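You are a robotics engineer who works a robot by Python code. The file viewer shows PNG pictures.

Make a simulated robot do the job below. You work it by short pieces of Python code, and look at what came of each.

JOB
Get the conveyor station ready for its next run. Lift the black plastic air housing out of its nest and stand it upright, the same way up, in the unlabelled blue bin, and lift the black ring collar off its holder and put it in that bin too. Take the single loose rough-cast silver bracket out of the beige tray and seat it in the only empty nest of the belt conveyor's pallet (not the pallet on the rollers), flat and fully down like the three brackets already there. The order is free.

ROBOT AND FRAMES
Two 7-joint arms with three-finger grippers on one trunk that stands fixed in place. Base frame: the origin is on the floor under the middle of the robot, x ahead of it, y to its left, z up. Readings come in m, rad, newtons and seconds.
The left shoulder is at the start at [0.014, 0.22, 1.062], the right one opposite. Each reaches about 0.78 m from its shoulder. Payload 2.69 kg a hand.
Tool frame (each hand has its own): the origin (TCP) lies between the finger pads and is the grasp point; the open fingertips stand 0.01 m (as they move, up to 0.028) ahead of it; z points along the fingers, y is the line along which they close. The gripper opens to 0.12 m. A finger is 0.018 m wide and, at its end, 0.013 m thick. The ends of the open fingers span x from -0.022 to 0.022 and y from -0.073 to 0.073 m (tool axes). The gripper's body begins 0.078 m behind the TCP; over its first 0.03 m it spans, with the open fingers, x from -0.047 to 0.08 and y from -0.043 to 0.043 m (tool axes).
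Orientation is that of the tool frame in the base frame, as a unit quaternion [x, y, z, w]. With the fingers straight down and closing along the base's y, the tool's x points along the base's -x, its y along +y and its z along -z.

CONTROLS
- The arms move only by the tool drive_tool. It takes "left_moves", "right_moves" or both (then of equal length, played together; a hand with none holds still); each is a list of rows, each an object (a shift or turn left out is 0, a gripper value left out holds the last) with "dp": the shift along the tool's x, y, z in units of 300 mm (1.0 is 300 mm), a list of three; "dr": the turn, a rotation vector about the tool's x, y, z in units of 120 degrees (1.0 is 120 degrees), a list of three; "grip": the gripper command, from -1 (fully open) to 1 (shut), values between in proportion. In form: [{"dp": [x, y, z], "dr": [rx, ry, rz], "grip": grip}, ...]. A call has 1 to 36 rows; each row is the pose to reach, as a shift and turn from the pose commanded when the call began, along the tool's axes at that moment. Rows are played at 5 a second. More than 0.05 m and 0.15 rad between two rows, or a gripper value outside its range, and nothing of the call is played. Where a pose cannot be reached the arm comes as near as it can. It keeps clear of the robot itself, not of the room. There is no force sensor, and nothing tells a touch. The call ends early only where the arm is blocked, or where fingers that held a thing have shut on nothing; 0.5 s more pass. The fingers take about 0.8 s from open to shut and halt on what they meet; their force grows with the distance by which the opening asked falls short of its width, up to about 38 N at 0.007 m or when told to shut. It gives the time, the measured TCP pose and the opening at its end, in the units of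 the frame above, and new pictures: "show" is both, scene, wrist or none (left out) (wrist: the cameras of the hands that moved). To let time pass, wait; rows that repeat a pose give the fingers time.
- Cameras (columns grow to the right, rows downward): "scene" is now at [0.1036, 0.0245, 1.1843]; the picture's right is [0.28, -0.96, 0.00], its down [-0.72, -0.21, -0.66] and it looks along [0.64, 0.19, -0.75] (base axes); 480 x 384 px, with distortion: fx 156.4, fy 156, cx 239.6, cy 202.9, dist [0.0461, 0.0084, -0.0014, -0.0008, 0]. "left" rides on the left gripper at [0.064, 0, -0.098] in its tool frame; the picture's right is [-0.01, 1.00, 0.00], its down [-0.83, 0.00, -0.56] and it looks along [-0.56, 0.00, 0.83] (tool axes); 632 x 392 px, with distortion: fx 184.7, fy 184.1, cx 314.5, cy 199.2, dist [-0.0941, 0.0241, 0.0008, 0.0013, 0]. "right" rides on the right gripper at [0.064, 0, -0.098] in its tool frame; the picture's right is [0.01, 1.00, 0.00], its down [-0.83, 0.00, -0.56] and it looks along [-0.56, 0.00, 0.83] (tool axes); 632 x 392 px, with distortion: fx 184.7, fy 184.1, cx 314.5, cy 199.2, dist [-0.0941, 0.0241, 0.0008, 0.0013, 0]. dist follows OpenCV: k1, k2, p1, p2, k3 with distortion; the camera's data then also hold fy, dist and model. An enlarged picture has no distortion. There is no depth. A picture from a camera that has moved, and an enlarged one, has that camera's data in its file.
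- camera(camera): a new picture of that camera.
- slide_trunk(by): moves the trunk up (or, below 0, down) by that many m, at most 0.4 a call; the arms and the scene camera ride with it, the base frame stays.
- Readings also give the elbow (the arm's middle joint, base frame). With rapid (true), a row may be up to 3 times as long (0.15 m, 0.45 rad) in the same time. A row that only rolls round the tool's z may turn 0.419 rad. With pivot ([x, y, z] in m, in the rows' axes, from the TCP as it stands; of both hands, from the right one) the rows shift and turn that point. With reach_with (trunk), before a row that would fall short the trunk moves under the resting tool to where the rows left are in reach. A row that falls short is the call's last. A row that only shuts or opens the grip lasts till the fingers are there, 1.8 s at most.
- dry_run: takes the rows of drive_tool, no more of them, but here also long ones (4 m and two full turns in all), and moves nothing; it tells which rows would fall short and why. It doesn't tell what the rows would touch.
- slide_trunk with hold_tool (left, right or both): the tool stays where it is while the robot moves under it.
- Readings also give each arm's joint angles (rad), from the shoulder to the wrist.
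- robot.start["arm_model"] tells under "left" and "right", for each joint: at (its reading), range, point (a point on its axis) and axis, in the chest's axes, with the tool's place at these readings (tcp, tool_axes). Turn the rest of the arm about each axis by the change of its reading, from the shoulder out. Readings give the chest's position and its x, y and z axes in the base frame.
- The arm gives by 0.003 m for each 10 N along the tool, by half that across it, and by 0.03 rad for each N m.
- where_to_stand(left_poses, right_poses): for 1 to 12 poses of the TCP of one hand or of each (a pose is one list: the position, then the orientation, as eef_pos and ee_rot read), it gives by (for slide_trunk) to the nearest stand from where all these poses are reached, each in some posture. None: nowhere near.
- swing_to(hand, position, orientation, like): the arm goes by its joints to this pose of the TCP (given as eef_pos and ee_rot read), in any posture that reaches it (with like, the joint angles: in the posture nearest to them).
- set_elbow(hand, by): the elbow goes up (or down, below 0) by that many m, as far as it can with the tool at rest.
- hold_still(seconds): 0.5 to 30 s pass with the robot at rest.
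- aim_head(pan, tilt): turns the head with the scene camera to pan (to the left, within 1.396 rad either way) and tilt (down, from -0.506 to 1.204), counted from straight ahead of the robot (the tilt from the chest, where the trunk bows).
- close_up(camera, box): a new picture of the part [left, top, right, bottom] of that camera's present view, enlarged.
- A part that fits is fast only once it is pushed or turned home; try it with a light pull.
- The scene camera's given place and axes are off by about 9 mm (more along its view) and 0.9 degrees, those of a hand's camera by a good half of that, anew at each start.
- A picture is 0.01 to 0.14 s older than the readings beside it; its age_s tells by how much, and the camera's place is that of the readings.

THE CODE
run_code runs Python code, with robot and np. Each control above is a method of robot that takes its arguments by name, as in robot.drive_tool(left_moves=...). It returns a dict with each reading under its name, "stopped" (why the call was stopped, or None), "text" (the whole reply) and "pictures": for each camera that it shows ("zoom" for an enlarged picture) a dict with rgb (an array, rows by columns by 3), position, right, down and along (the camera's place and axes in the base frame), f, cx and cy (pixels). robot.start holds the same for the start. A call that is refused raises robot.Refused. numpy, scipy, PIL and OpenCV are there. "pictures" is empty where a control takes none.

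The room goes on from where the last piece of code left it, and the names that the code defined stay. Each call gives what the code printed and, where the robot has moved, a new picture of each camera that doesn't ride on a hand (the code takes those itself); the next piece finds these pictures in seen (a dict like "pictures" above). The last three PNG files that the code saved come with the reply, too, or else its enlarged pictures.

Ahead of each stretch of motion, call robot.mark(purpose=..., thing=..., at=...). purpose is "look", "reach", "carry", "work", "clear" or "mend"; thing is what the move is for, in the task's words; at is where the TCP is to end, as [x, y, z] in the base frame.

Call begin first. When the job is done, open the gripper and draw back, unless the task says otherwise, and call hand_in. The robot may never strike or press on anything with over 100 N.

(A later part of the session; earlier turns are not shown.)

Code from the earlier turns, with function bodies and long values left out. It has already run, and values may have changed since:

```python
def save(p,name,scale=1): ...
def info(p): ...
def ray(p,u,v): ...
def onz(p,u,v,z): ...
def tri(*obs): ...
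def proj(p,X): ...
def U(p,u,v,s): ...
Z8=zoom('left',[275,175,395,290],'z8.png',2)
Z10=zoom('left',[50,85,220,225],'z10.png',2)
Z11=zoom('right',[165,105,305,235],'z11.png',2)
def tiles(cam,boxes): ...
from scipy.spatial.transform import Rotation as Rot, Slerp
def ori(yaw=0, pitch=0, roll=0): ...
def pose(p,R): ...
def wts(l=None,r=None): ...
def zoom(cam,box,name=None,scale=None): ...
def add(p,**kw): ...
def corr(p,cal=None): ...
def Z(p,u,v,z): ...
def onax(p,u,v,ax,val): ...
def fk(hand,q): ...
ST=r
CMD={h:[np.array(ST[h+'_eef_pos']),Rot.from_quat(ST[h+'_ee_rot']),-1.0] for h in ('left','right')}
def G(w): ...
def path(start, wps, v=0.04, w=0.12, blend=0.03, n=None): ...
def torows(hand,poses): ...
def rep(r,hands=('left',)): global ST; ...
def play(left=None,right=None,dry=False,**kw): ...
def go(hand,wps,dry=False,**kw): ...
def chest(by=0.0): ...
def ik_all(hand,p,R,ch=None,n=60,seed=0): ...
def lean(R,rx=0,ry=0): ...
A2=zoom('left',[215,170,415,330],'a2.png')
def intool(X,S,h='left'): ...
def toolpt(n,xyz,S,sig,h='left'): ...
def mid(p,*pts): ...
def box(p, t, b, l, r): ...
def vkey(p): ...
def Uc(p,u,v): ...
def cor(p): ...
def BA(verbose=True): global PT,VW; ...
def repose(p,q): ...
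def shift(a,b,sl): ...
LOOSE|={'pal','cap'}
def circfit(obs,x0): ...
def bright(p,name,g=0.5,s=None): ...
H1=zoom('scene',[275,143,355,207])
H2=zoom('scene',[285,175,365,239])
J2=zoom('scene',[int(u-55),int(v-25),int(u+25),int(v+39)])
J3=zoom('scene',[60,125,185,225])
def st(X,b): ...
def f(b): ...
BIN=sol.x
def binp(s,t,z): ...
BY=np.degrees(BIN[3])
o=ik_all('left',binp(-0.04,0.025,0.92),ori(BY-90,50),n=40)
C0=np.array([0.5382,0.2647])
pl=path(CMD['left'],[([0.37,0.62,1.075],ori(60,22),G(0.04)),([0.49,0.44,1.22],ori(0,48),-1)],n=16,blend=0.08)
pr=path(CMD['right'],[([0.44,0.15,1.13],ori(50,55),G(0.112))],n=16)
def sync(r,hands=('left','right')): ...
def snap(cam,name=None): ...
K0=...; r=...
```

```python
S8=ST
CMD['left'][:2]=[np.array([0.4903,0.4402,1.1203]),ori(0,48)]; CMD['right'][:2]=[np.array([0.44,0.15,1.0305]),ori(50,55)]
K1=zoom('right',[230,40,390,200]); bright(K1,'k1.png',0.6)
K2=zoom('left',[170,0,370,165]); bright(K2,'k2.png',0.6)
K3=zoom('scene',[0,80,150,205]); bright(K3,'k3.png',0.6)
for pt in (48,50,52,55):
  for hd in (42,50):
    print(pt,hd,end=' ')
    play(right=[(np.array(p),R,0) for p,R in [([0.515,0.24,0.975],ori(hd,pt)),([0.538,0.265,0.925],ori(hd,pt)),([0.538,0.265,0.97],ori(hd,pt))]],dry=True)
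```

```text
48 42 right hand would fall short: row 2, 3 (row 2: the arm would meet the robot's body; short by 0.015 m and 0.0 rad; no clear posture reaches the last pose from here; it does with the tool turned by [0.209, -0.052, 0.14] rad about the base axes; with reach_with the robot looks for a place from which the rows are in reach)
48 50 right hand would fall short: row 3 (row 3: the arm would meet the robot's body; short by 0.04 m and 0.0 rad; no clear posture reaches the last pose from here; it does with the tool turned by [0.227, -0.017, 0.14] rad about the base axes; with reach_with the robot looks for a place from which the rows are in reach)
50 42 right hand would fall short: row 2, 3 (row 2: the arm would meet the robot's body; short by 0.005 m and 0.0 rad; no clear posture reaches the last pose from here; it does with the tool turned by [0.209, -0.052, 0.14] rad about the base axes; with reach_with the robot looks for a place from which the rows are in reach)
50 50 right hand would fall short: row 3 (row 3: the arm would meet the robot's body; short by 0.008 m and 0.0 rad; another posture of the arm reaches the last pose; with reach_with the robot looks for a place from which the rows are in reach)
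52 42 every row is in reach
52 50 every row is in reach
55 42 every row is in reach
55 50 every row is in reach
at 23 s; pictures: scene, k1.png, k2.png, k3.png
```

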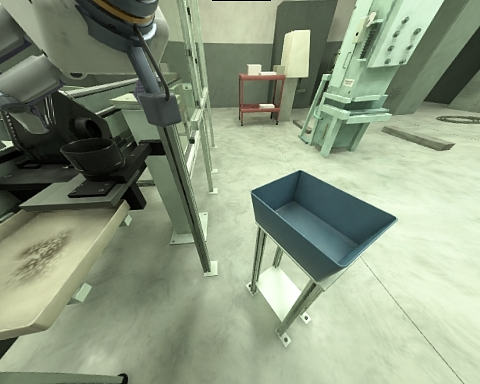

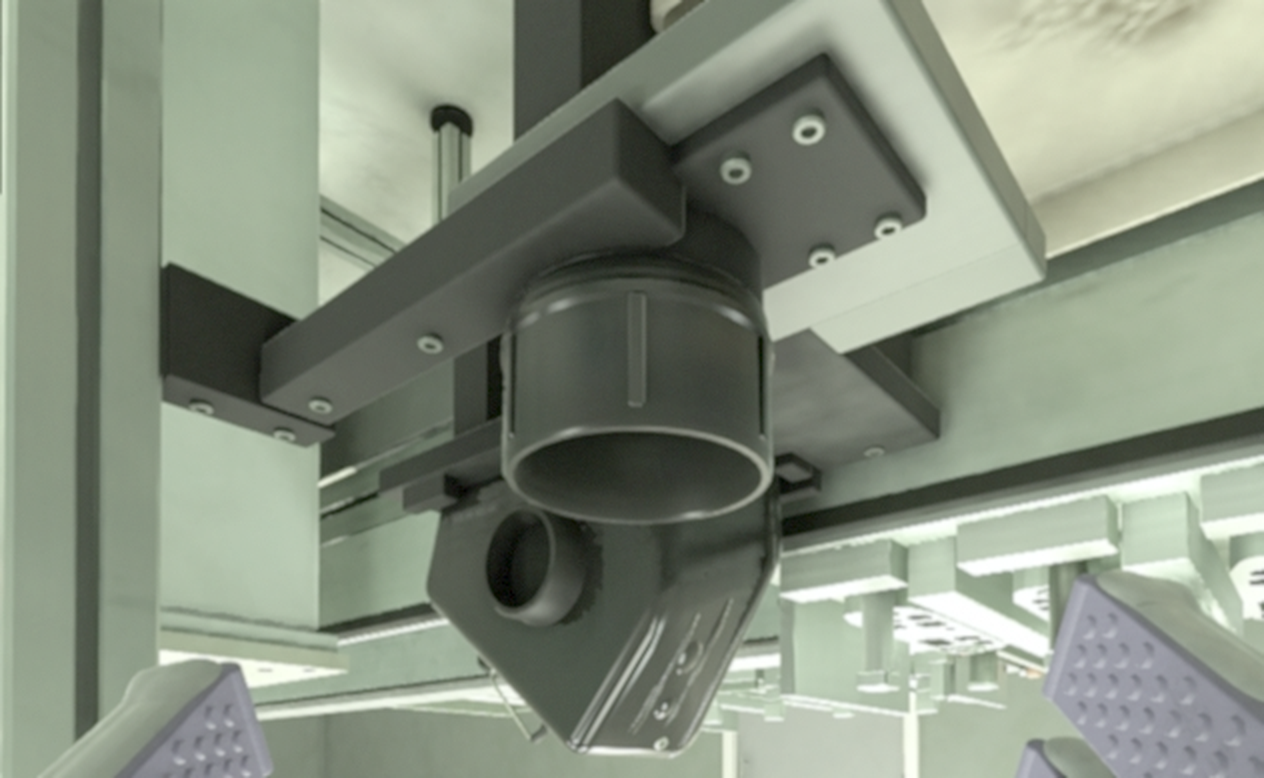

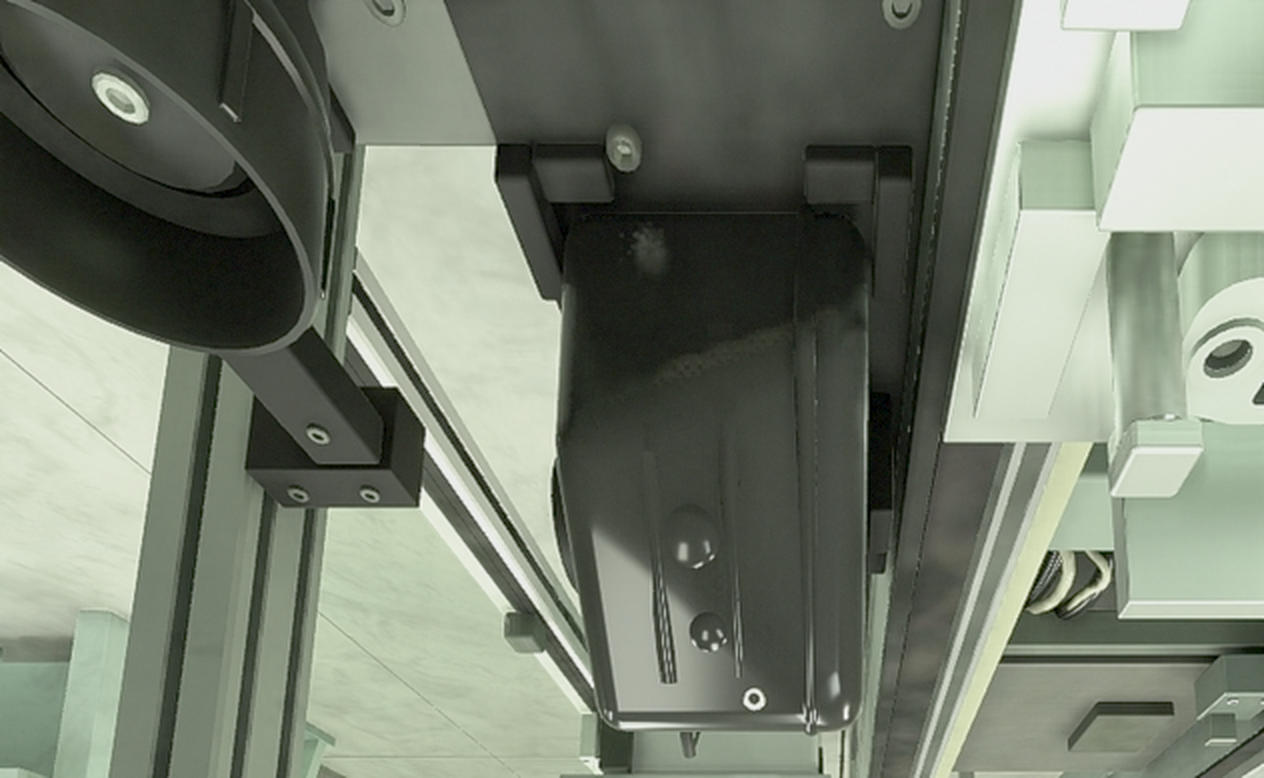

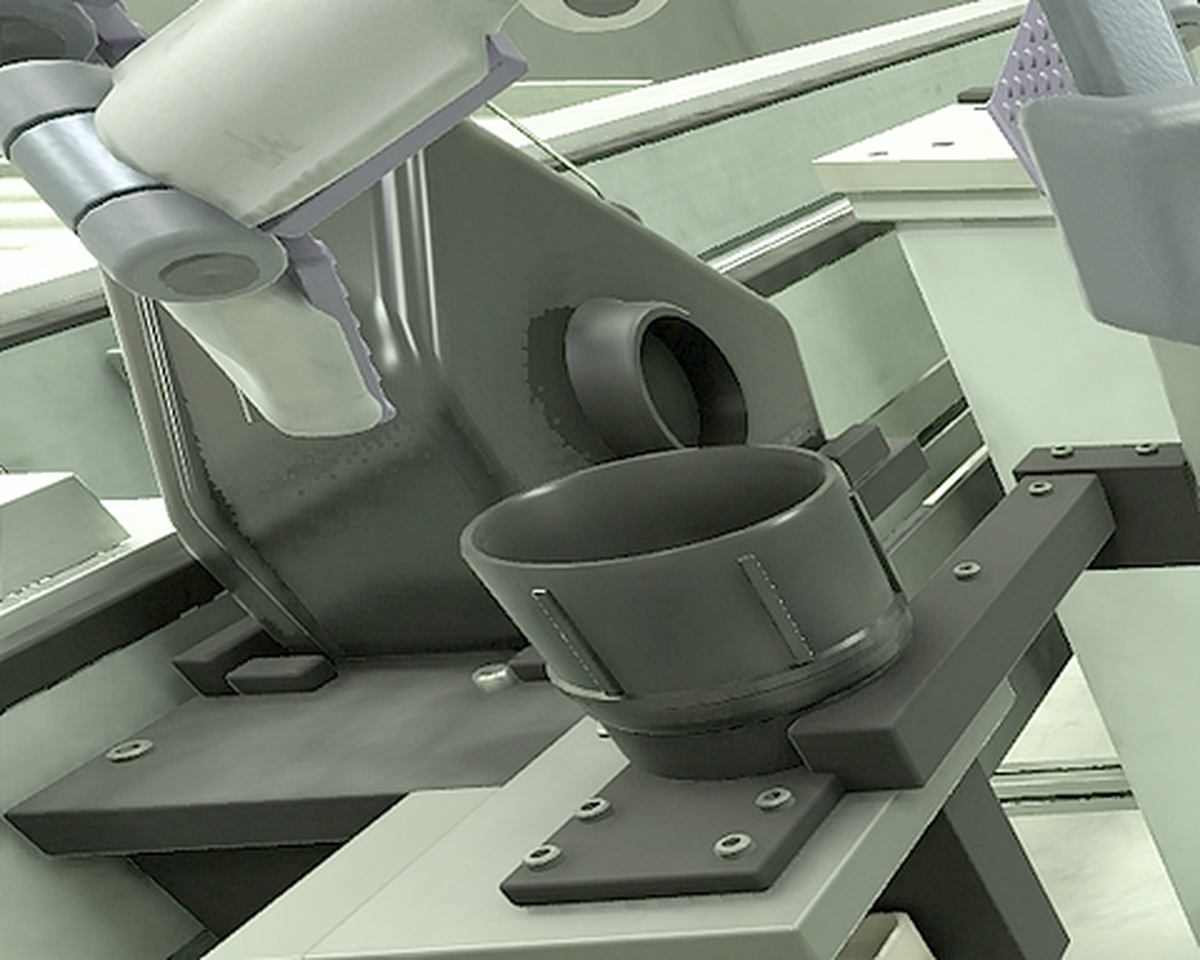

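```python
add(K1,s3=(808,130),s4=(735,171),s1=(888,230),s2=(822,259),s8=(320,406),s9=(284,436),s10=(201,409),s6=(874,454),ring=(661,743),port=(521,561))
add(K2,s8=(317,435),s9=(369,495),s10=(297,495),s6=(901,6),s5=(386,3),ring=(754,698),s7=(624,152),spig=(119,98))
add(K3,s1=(543,855),s2=(592,807),s3=(733,844),s4=(775,797),s6=(130,749),s8=(1040,487),s9=(1061,451),s10=(1146,448),s7=(489,674))
add(Z8,spig=(435,214),port=(606,505)); add(J3,port=(618,342),s1=(556,817),s2=(587,769),s3=(719,806),s4=(746,759),s6=(140,703),s8=(933,422),s9=(947,378),s10=(1029,374),ring=(198,136)); add(H1,port=(786,548),ring=(547,157),s6=(55,698),s5=(468,921),s8=(1142,856))
LOOSE.add('port')
BA(['s1','s3','s6','s8','ring','port','spig'])
print('collar',circfit([Uc(J3,*q) for q in [(487,537),(797,465),(700,428),(600,575)]]+[Uc(K1,*q) for q in [(503,472),(773,472),(640,426),(640,524)]]+[Uc(Z8,*q) for q in [(434,165),(310,260),(558,258),(436,357)]]+[Uc(K2,*q) for q in [(316,295),(240,355),(150,80)]]+[Uc(K3,*q) for q in [(460,545),(841,477),(740,444)]],[0.54,0.265,0.94,0.042]))
def oncyl(p,u,v,rr,c=(0.538,0.265)):
    o,d=ray(*Uc(p,u,v)); a=d[:2]@d[:2]; oc=o[:2]-c; b=2*oc@d[:2]; cc=oc@oc-rr**2; t=(-b-np.sqrt(max(0,b*b-4*a*cc)))/2/a; return (o+d*t).round(4)
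print('collar bottom',oncyl(K1,640,252,0.041),oncyl(K3,680,737,0.041),'bead',oncyl(K1,640,285,0.043))
print('-y face by silhouettes: K2',[onax(K2,*q,0,x) for q,x in [((596,712),0.655),((575,590),0.628),((557,440),0.603)]],'K0',[onax(K0,*q,0,x) for q,x in [((283,330),0.603),((336,770),0.645)]],'Z8',onax(Z8,682,670,0,0.652),'A2',onax(A2,648,640,0,0.61))
print('+y face',[onax(K2,*q,0,x) for q,x in [((862,705),0.65),((868,400),0.6)]],[onax(K0,*q,0,x) for q,x in [((793,200),0.6),((789,770),0.645)]])
for y in (0.347,0.350):
    print(y,'far outline K1',[onax(K1,*q,1,y)[[0,2]] for q in [(441,515),(427,585),(432,603),(500,675),(575,750)]],'K3',[onax(K3,*q,1,y)[[0,2]] for q in [(822,430),(792,330),(775,303)]])
print('base near edge',Z(K2,700,213,0.869),'far block',Z(K0,815,530,0.881),Z(K0,815,625,0.881))
```

```text
scene [-4.3  5.8  0. ] [-0.24  0.32  0.  ] +- [0.7 0.8 0.8] [0.08 0.08 0.08]
left [-4.  -3.4  8.7] [ 0.17  0.61 -0.1 ] +- [0.5 0.6 0.7] [0.08 0.08 0.09]
right [2.1 0.2 5.2] [-0.53  0.48  0.08] +- [1.1 1.1 1. ] [0.12 0.13 0.11]
rms 0.67 [('bolt3', 'left', 5, 2.7), ('bolt3', 'left', 3, 2.2), ('s5', 'scene', 2, 2.1), ('hB', 'scene', 0, 2.0), ('hB', 'scene', 2, 2.0), ('bolt1', 'left', 5, 2.0)]
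s1 [0.4637 0.2874 0.8783] [0.5 0.5 0.8]
s3 [0.4637 0.2414 0.8784] [0.6 0.5 0.8]
s6 [0.5441 0.4547 0.8693] [0.7 0.7 0.9]
s8 [0.6639 0.2265 0.8925] [1.  0.7 0.9]
ring [0.6446 0.4085 1.0147] [1.  0.8 0.8]
port [0.6708 0.3312 0.9282] [3.3 1.8 2. ]
spig [0.5371 0.2643 0.9108] [1.  0.6 1.2]
collar (array([0.5374, 0.2642, 0.9401, 0.0416]), np.float64(0.002))
collar bottom [0.5108 0.2343 0.8922] [0.497  0.2647 0.8913] bead [0.5095 0.2328 0.9024]
-y face by silhouettes: K2 [array([0.655 , 0.3484, 1.0151]), array([0.628 , 0.3479, 0.9827]), array([0.603 , 0.3486, 0.9463])] K0 [array([0.603 , 0.3495, 0.9501]), array([0.645 , 0.3496, 1.0096])] Z8 [0.652  0.3484 1.0148] A2 [0.61   0.3477 0.9441]
+y face [array([0.65  , 0.4476, 1.0143]), array([0.6   , 0.4482, 0.9339])] [array([0.6   , 0.4487, 0.9237]), array([0.645 , 0.4486, 1.0095])]
0.347 far outline K1 [array([0.7544, 0.8845]), array([0.7672, 0.9221]), array([0.7623, 0.9331]), array([0.7028, 0.979 ]), array([0.6474, 1.0196])] K3 [array([0.7545, 0.8857]), array([0.7673, 0.9214]), array([0.765 , 0.9321])]
0.35 far outline K1 [array([0.7585, 0.8829]), array([0.7715, 0.9208]), array([0.7665, 0.932 ]), array([0.7063, 0.9784]), array([0.6504, 1.0194])] K3 [array([0.7595, 0.884 ]), array([0.7723, 0.9201]), array([0.77  , 0.9309])]
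base near edge [0.5961 0.3934 0.869 ] far block [0.7083 0.4593 0.881 ] [0.7389 0.4609 0.881 ]
at 23 s; pictures: none, as the robot has not moved
```

```python
RC=ori(48,53); PC=np.array([0.5376,0.2645,0.925])
robot.mark(purpose='reach',thing='black ring collar',at=PC.tolist())
wp=[([0.513,0.237,0.972],RC,None),(PC,RC,G(0.106))]
r_=go('right',wp,dry=True,v=0.028)
if 'every row' in r_['text']:
    go('right',wp,v=0.028)
    S9=ST
    M1=zoom('right',[170,70,470,300]); bright(M1,'m1.png',0.6)
    M2=zoom('scene',[20,100,150,205]); bright(M2,'m2.png',0.6)
    M3=zoom('left',[40,0,250,110]); bright(M3,'m3.png',0.6)
```

```text
every row is in reach
t 24.9 stopped None chest [0.038, 0.0011, 0.9607] [0.8782, 0.0, -0.4783]
right [0.5357, 0.2648, 0.9265] err mm [-1.9  0.3  1.5] rot err deg [0.   0.08 0.19] open 0.1063 q [2.499, -0.284, 1.346, 1.007, -1.532, -0.695, 0.641] elbow [0.3062, -0.1116, 1.0595]
at 25 s; pictures: scene, m1.png, m2.png, m3.png
```

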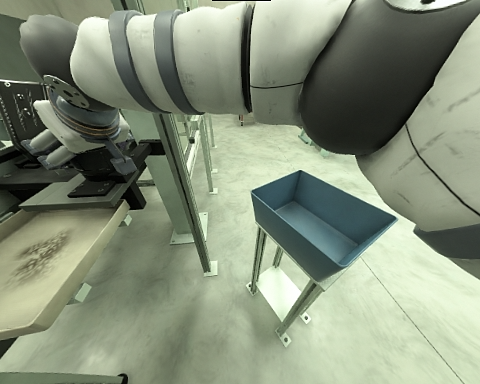

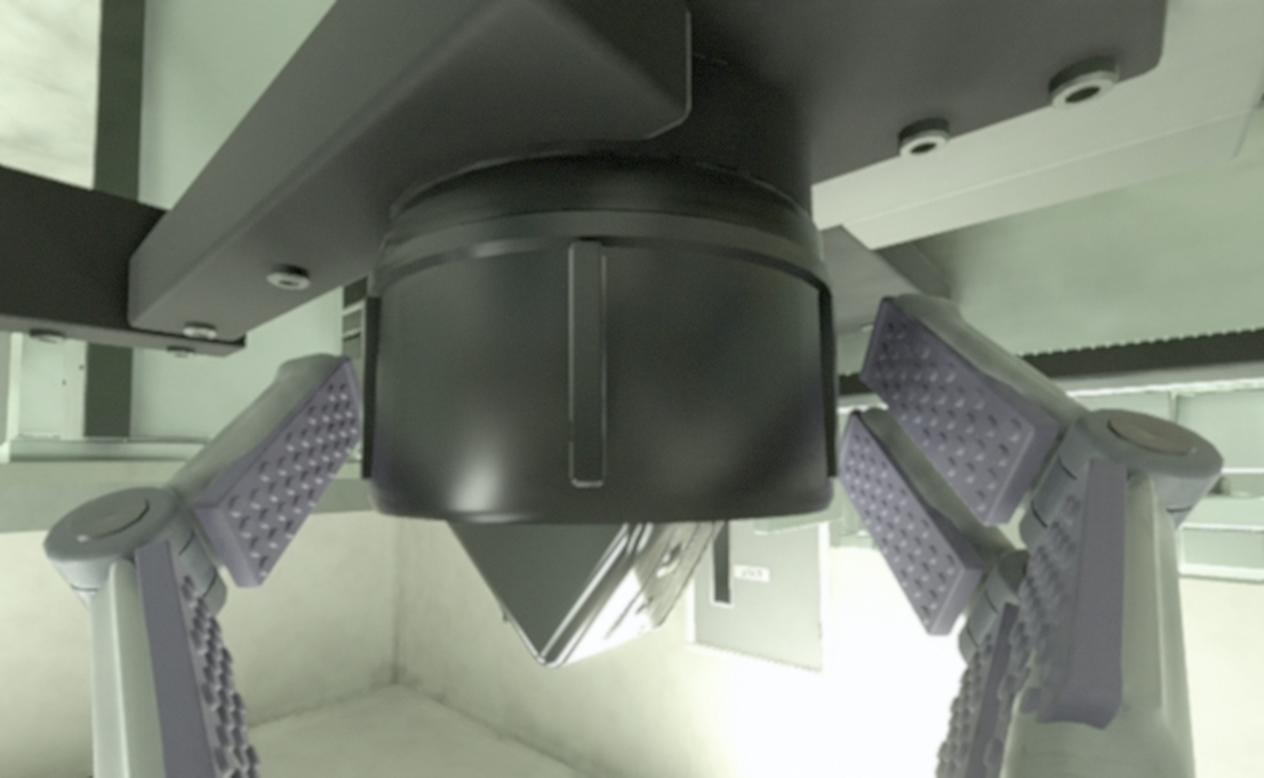

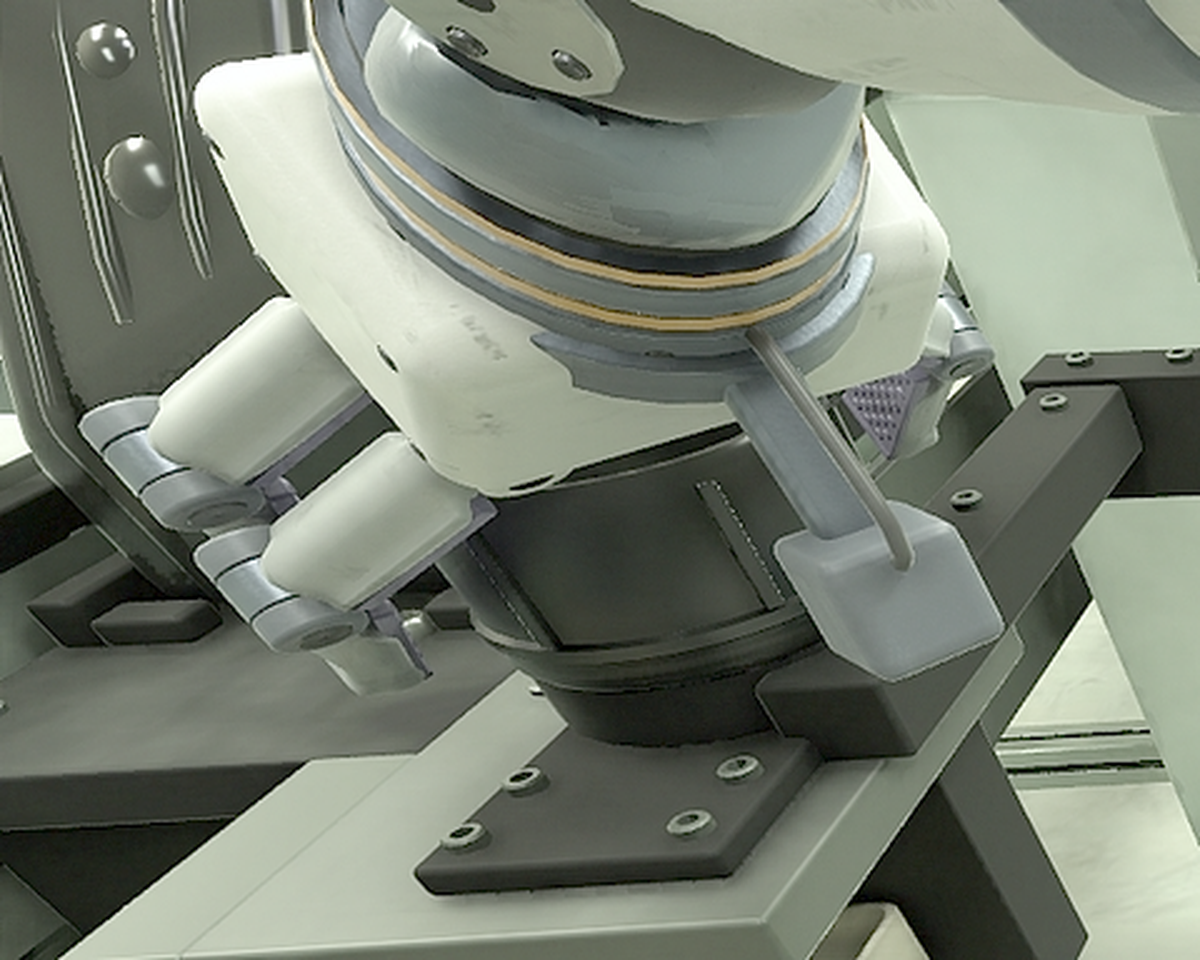

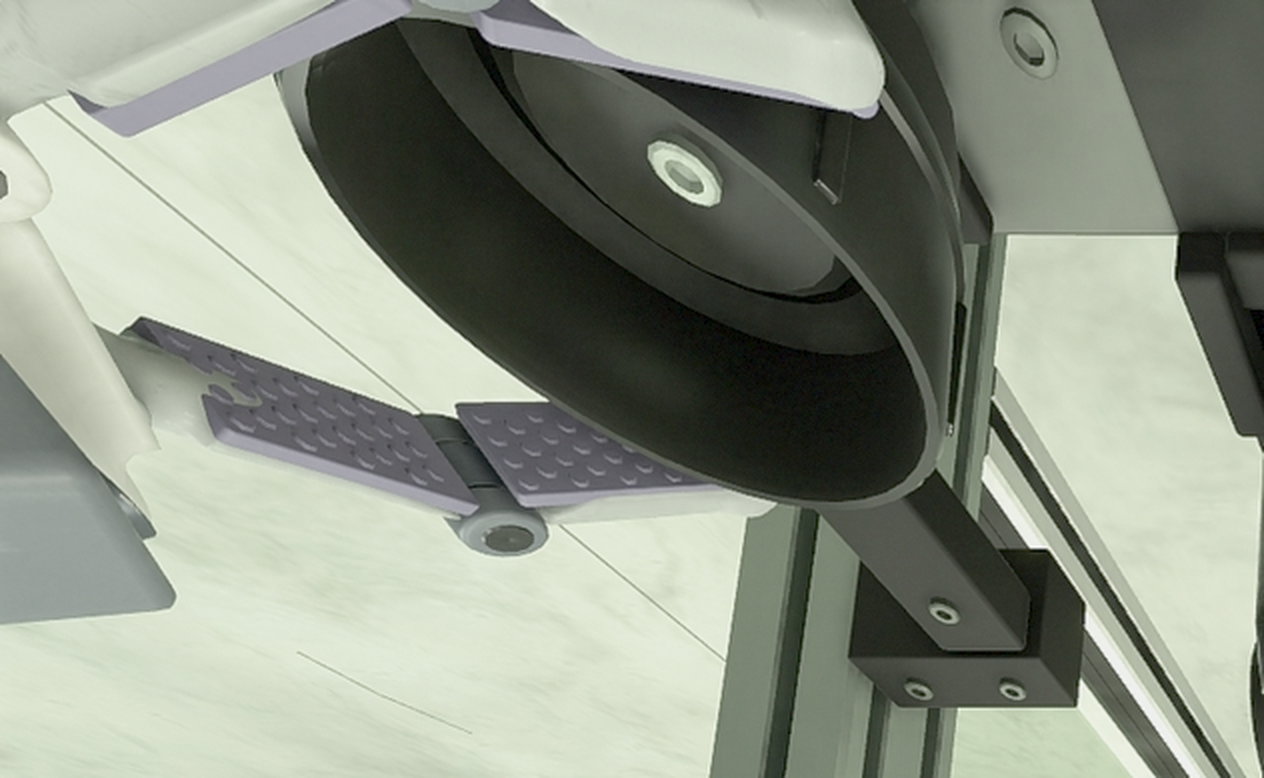

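```python
PC2=PC+[0.002,0.001,-0.001]
play(right=[(PC2,RC,G(0.09)),(PC2,RC,1.0),(PC2,RC,1.0)])
N0=zoom('right',[170,70,470,300])
if 0.078<ST['right_opening']<0.09:
    robot.mark(purpose='carry',thing='black ring collar to the blue bin',at=binp(0.07,0,0.69).tolist())
    go('right',[(PC2+[0,0,0.04],RC,None)],n=4)
N1=zoom('right',[170,70,470,300]); bright(N1,'n1.png',0.6)
N2=zoom('scene',[20,90,150,195]); bright(N2,'n2.png',0.6)
```

```text
t 26.1 stopped None chest [0.038, 0.0011, 0.9607] [0.8782, 0.0, -0.4784]
right [0.5391, 0.265, 0.9257] err mm [-0.5 -0.5  1.7] rot err deg [0.1  0.12 0.14] open 0.0836 q [2.492, -0.293, 1.347, 0.983, -1.522, -0.695, 0.616] elbow [0.3057, -0.1117, 1.0565]
t 27.3 stopped None chest [0.038, 0.0011, 0.9607] [0.8782, 0.0, -0.4784]
right [0.5407, 0.2665, 0.9648] err mm [1.1 1.  0.8] rot err deg [-0.11  0.15  0.08] open 0.0836 q [2.538, -0.318, 1.412, 0.883, -1.428, -0.773, 0.503] elbow [0.2965, -0.1002, 1.0684]
at 27 s; pictures: scene, n1.png, n2.png
```

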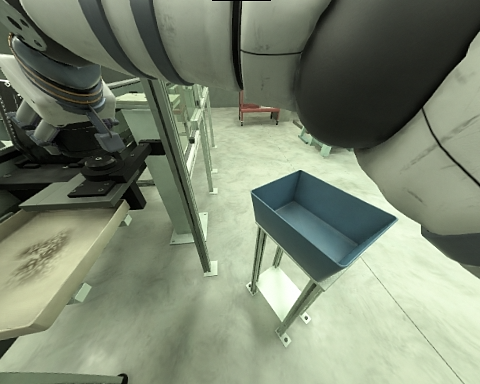

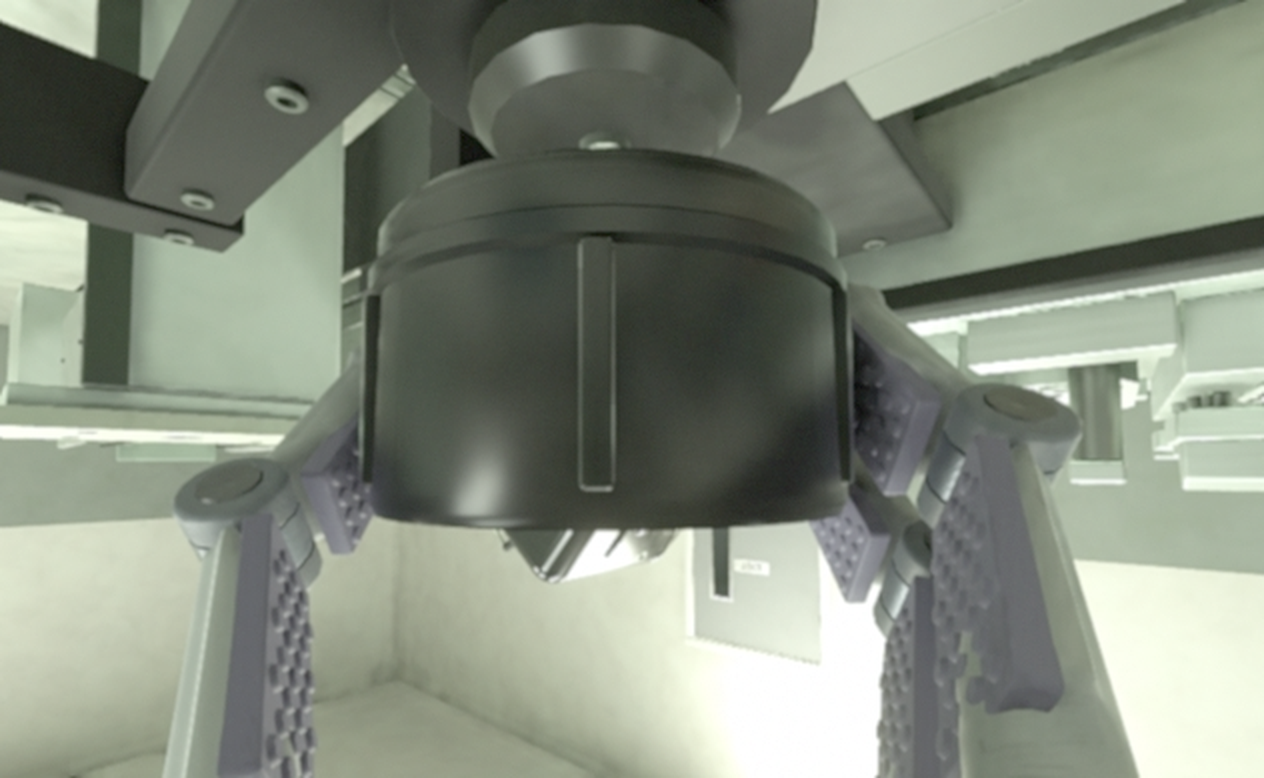

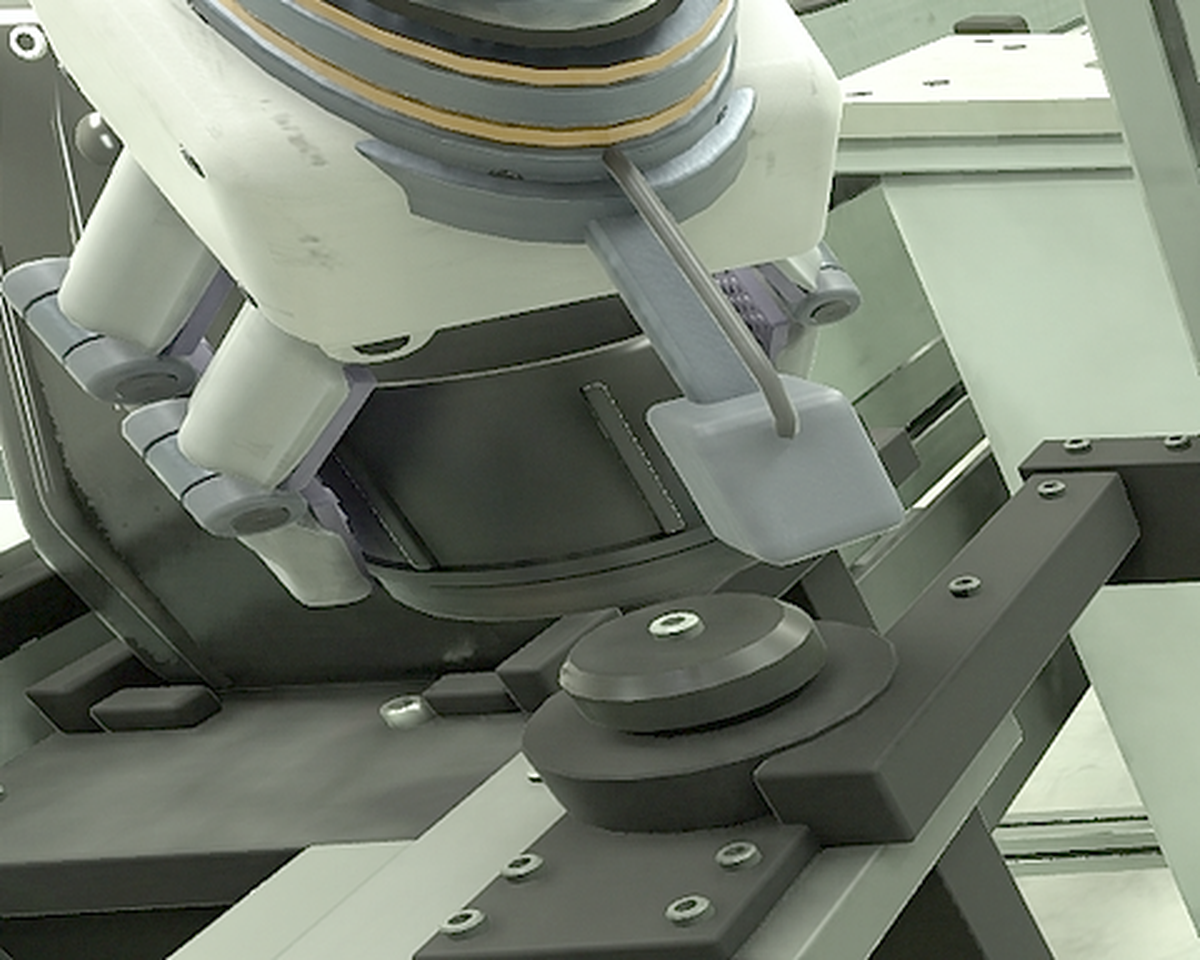

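```python
RB=ori(BY,45)
wp=[([0.51,0.17,0.968],ori(46,53),None),([0.53,-0.14,0.90],ori(32,47),None),(binp(0.068,0,0.86),RB,None),(binp(0.068,0,0.76),RB,None)]
r_=go('right',wp+[(binp(0.07,0,0.69),RB,None)],dry=True,v=0.038,blend=0.05)
if 'every row' in r_['text']:
    go('right',wp,v=0.038,blend=0.05)
    S10=ST
    R10=snap('right'); bright(R10,'r10.png',0.7)
    O2=zoom('scene',[235,130,415,290]); bright(O2,'o2.png',0.7)
    cp,cR=chest(); print(cp+fk('right',ST['right_joint angles'])[2]@cR.T)
```

```text
every row is in reach
t 31.5 stopped None chest [0.0379, 0.0011, 0.9609] [0.8783, 0.0, -0.4781]
right [0.5468, -0.2199, 0.7592] err mm [ 0.5  1.2 -0.8] rot err deg [ 0.11 -0.19  0.05] open 0.0836 q [2.416, 1.065, 1.007, 1.955, -1.976, -0.565, 0.651] elbow [0.2113, -0.4646, 0.9939]
[[ 0.055466   -0.1531      0.951338  ]
 [ 0.055466   -0.2191      0.951338  ]
 [ 0.09525092 -0.29555199  0.96572013]
 [ 0.21291783 -0.4622733   0.9921477 ]
 [ 0.2894474  -0.41996326  0.96845227]
 [ 0.40689962 -0.29063016  0.91463947]
 [ 0.44132853 -0.27243412  0.8758123 ]]
at 32 s; pictures: scene, r10.png, o2.png
```

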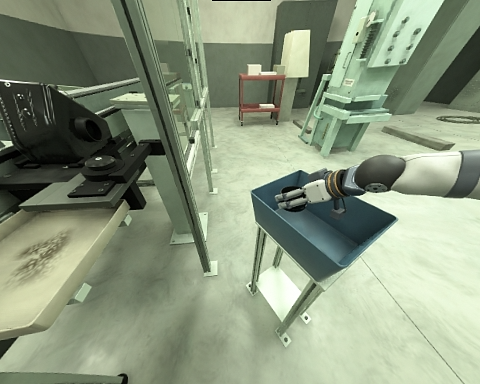

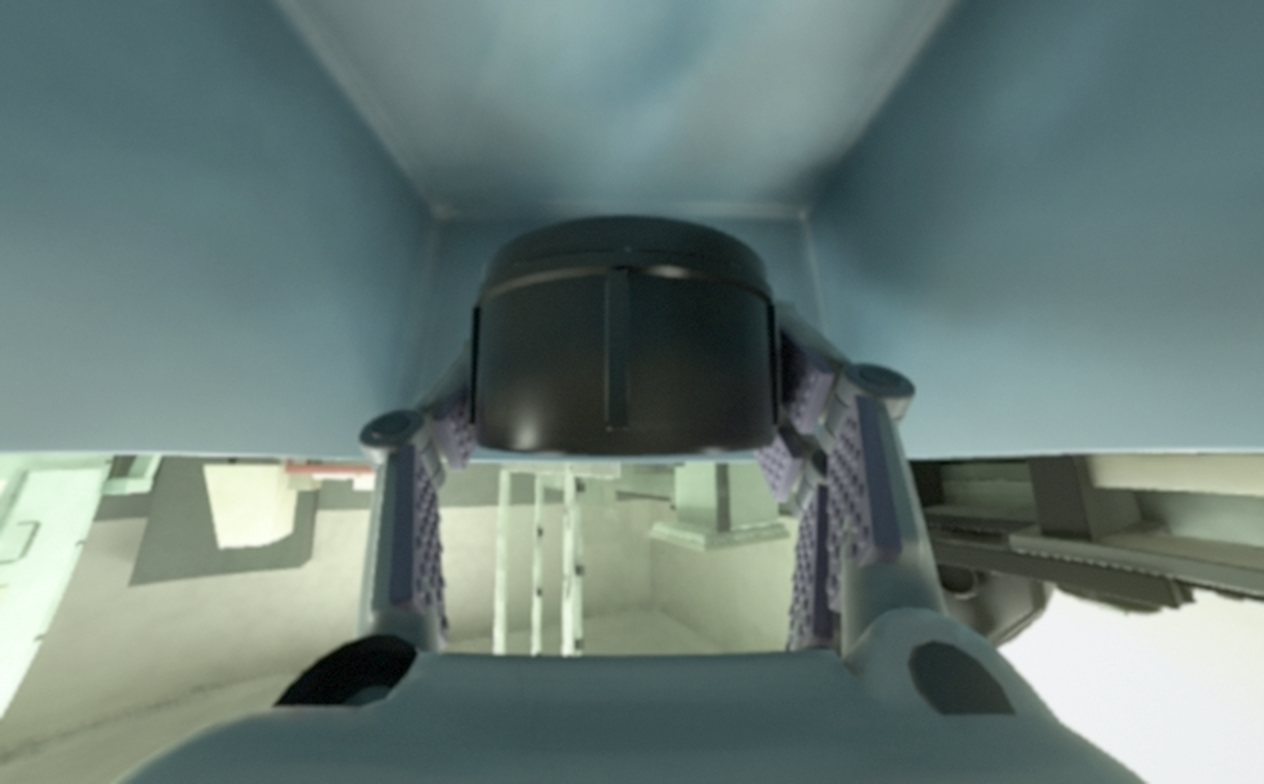

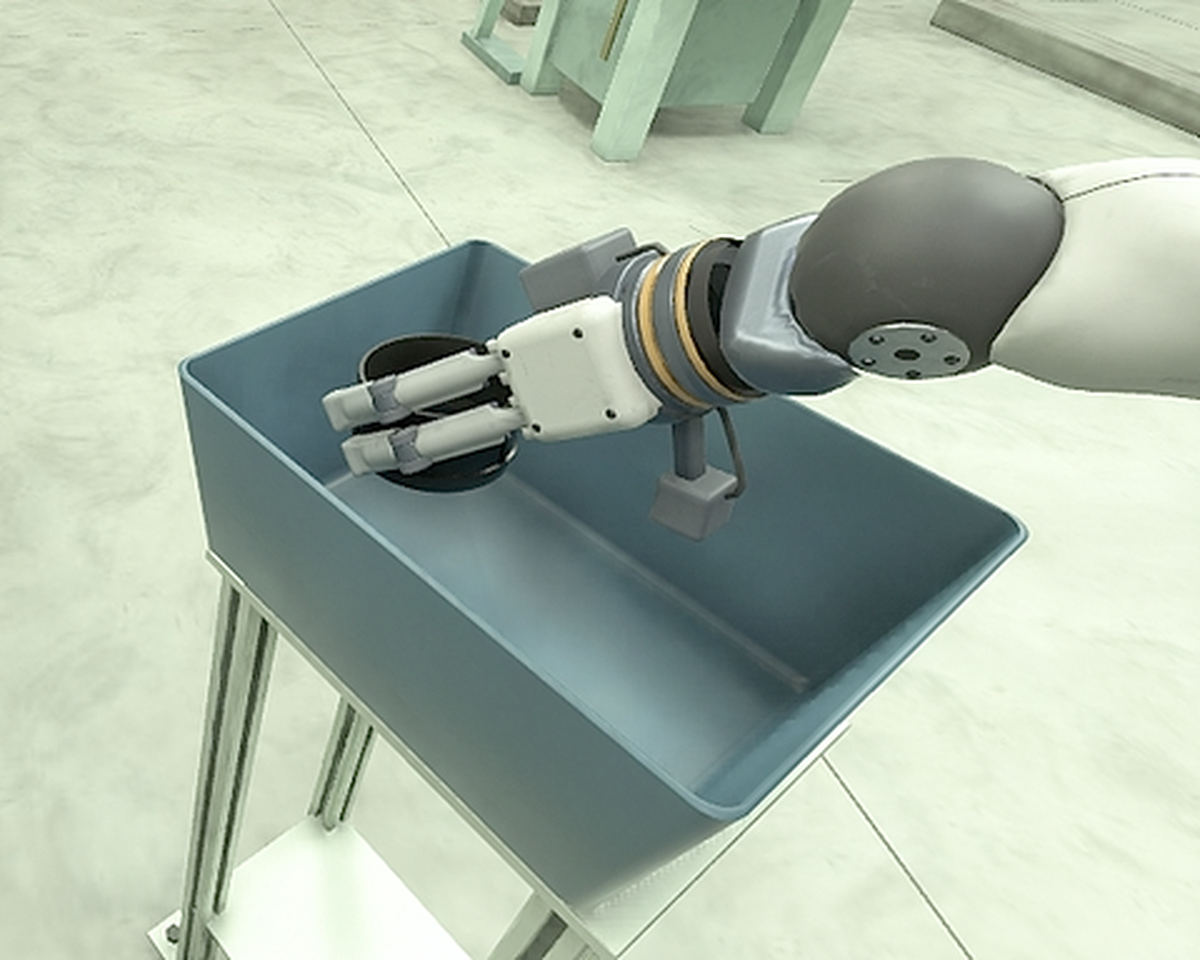

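```python
X,e=tri(Uc(R10,441,211),Uc(J2,828,378),Uc(Z10,857,586),Uc(Z11,735,571)); print(X,e,st(X,BIN))
print([st(Z(R10,*q,X[2]),BIN).round(4) for q in [(441,211),(803,212),(720,210),(300,20),(930,20)]])
print(st(cor(R10)['position'],BIN),cor(R10)['position'])
# collar's lowest point against the TCP at a given lean
pb=np.array([0.5376,0.2643,0.8915]); grip_tcp=np.array([0.5396,0.2655,0.9250])
ring=np.array([pb+0.040*np.array([np.cos(a),np.sin(a),0]) for a in np.linspace(0,6.28,36)])
rt=RC.inv().apply(ring-grip_tcp)
for pt in (45,48,50): w=ori(BY,pt).apply(rt); print(pt,w[:,2].min().round(4),w[:,2].max().round(4))
```

```text
[ 0.6409 -0.2794  0.6511] [0.0003, 0.0006, 0.001, 0.0006] [ 0.12426738 -0.09575104]
[array([ 0.1237, -0.0957]), array([0.123 , 0.0952]), array([0.1239, 0.051 ]), array([ 0.0383, -0.0971]), array([0.0363, 0.0932])]
[-0.04112425  0.00219811] [ 0.44889517 -0.27031298  0.78273332]
45 -0.0384 -0.0273
48 -0.0367 -0.0297
50 -0.0354 -0.0312
at 32 s; pictures: none, as the robot has not moved
```

```python
RB2=ori(BY,49); PB=binp(0.073,0,0.6845)
r=go('right',[(PB,RB2,None)],n=6)
O3=zoom('right',[170,70,470,300]); bright(O3,'o3.png',0.6)
O4=zoom('scene',[235,150,415,290]); bright(O4,'o4.png',0.7)
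```

```text
t 33.1 stopped None chest [0.0379, 0.0011, 0.9609] [0.8783, 0.0, -0.4781]
right [0.5506, -0.2168, 0.6856] err mm [-0.2  2.   1.1] rot err deg [0.02 0.04 0.06] open 0.0836 q [2.11, 1.047, 1.087, 1.883, -2.428, -0.419, 0.939] elbow [0.2251, -0.4593, 0.9442]
at 33 s; pictures: scene, o3.png, o4.png
```

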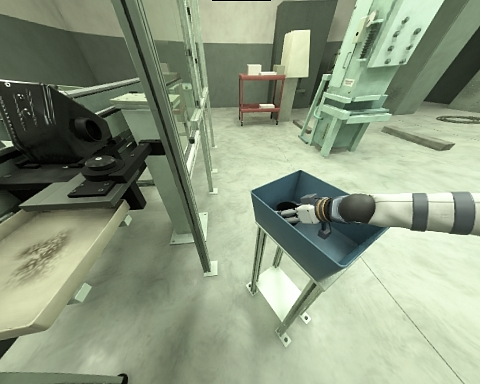

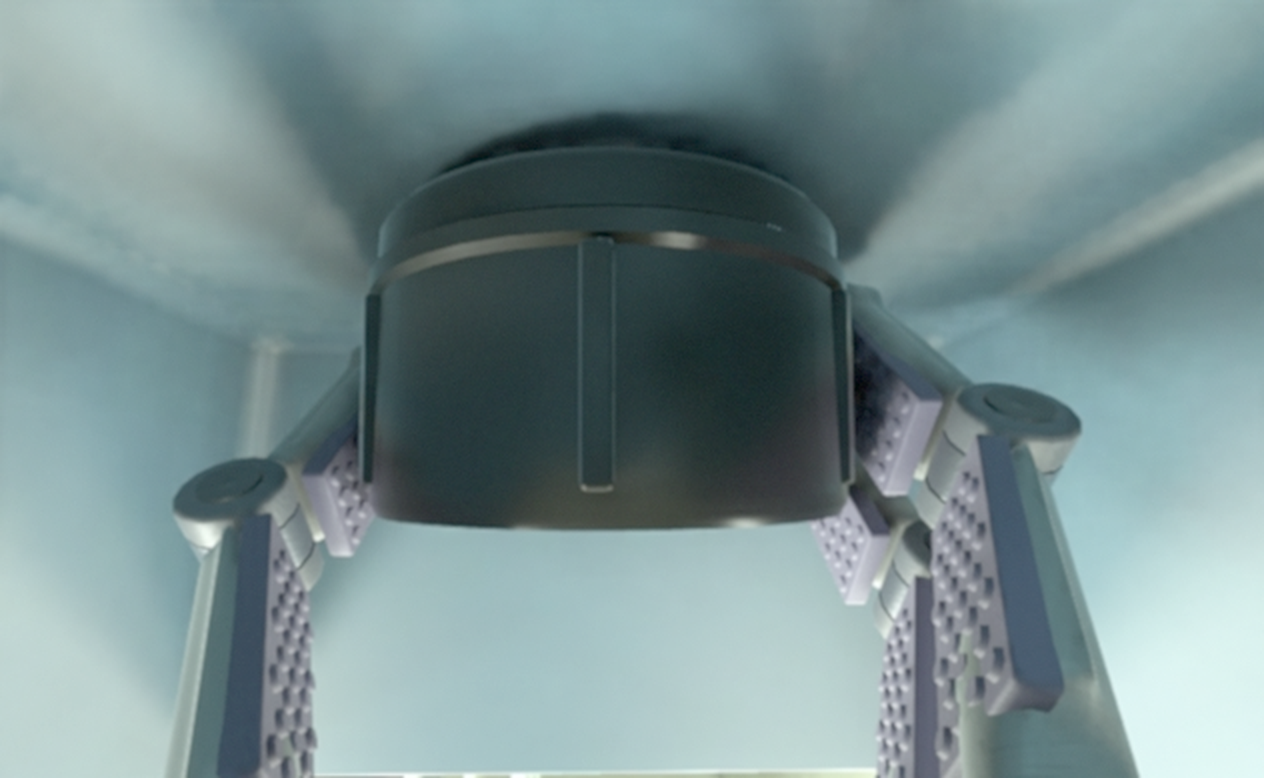

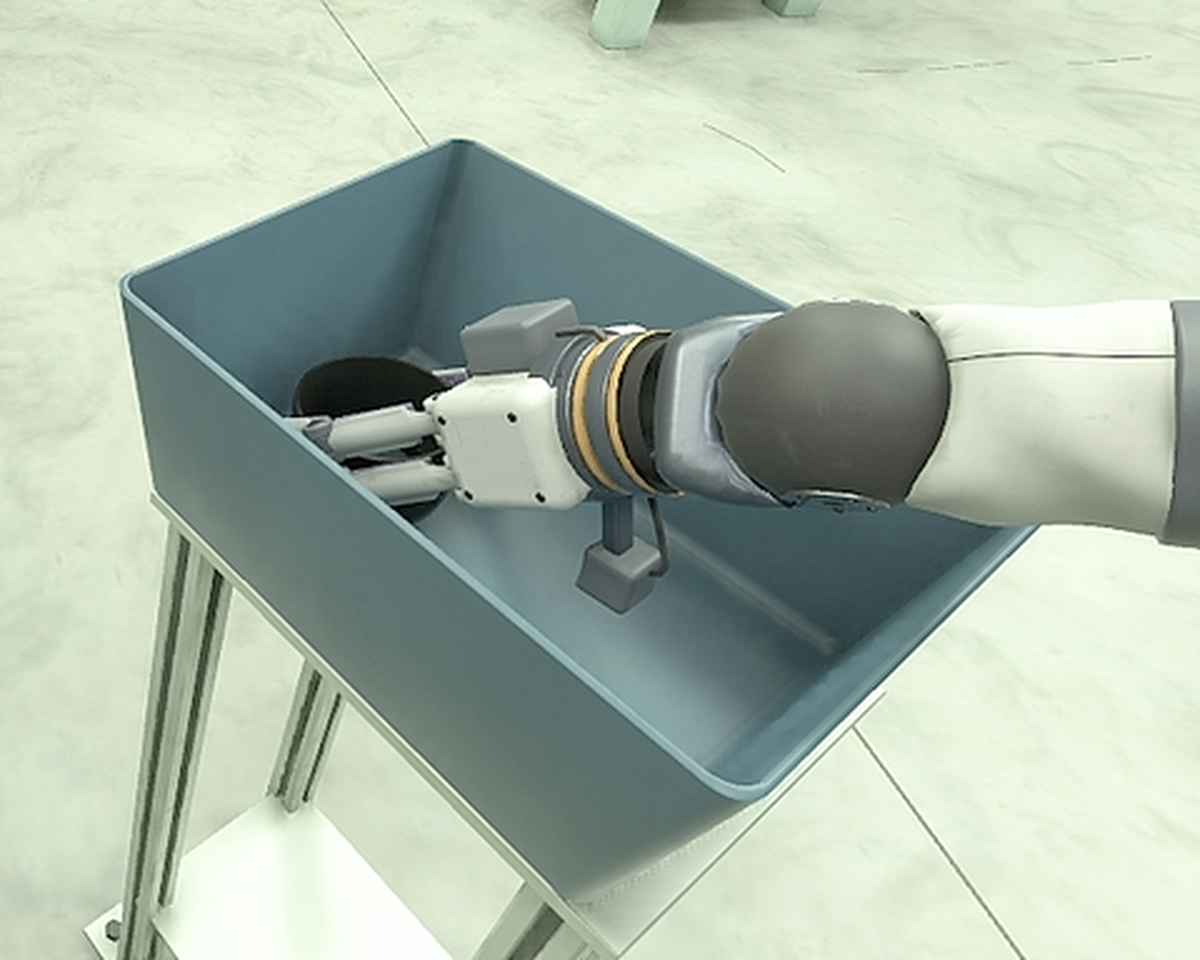

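```python
best=None
for s_,z_,pt in ((-0.225,1.0,15),(-0.225,0.97,15),(-0.225,0.95,20),(-0.225,0.92,20)):
    PP=binp(s_,-0.04,z_)
    ps=[(PB,RB2,G(0.108))]+path([PB,RB2,G(0.108)],[(binp(0.06,0,0.76),ori(BY,46),None),(binp(0.01,0,0.87),ori(BY,38),None),(PP,ori(BY,pt),None)],blend=0.06)
    r_=play(right=ps,dry=True)
    if 'every row' in r_['text']: best=ps; break
if best:
    robot.mark(purpose='clear',thing='black ring collar in the blue bin',at=PP.tolist())
    play(right=best)
    R11=snap('right'); bright(R11,'r11.png',0.7)
    O5=zoom('scene',[235,150,415,290]); bright(O5,'o5.png',0.7)
    for pt in (42,44,46,48):
        print(pt,end=' ')
        play(left=[(np.array(p),R,0) for p,R in [([0.60,0.398,1.04],ori(0,pt)),([0.656,0.398,0.99],ori(0,pt)),([0.656,0.398,1.02],ori(0,pt)),([0.55,0.385,1.07],ori(-3,pt)),([0.46,0.30,1.07],ori(-20,pt)),([0.45,0.05,1.03],ori(-50,pt)),(binp(-0.04,0.022,0.94),ori(BY-90,pt)),(binp(-0.04,0.022,0.77),ori(BY-90,pt))]],dry=True)
```

```text
right hand would fall short: row 14, 15 (row 14: joint 1, 6 at its end (1 is at the shoulder); short by 0.016 m and 0.017 rad; another posture of the arm reaches the last pose; with reach_with the robot looks for a place from which the rows are in reach)
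right hand would fall short: row 15 (row 15: joint 1, 6 at its end (1 is at the shoulder); short by 0.015 m and 0.017 rad; another posture of the arm reaches the last pose; with reach_with the robot looks for a place from which the rows are in reach)
every row is in reach
t 37.0 stopped None chest [0.0379, 0.001, 0.9605] [0.878, 0.0, -0.4786]
right [0.3083, -0.3917, 0.9494] err mm [ 2.1  2.  -0.6] rot err deg [-0.08 -0.31 -0.16] open 0.1076 q [2.813, 1.606, 1.669, 2.023, -1.18, -1.965, 0.075] elbow [0.0649, -0.5116, 0.9664]
42 every row is in reach
44 every row is in reach
46 every row is in reach
48 every row is in reach
at 37 s; pictures: scene, r11.png, o5.png
```

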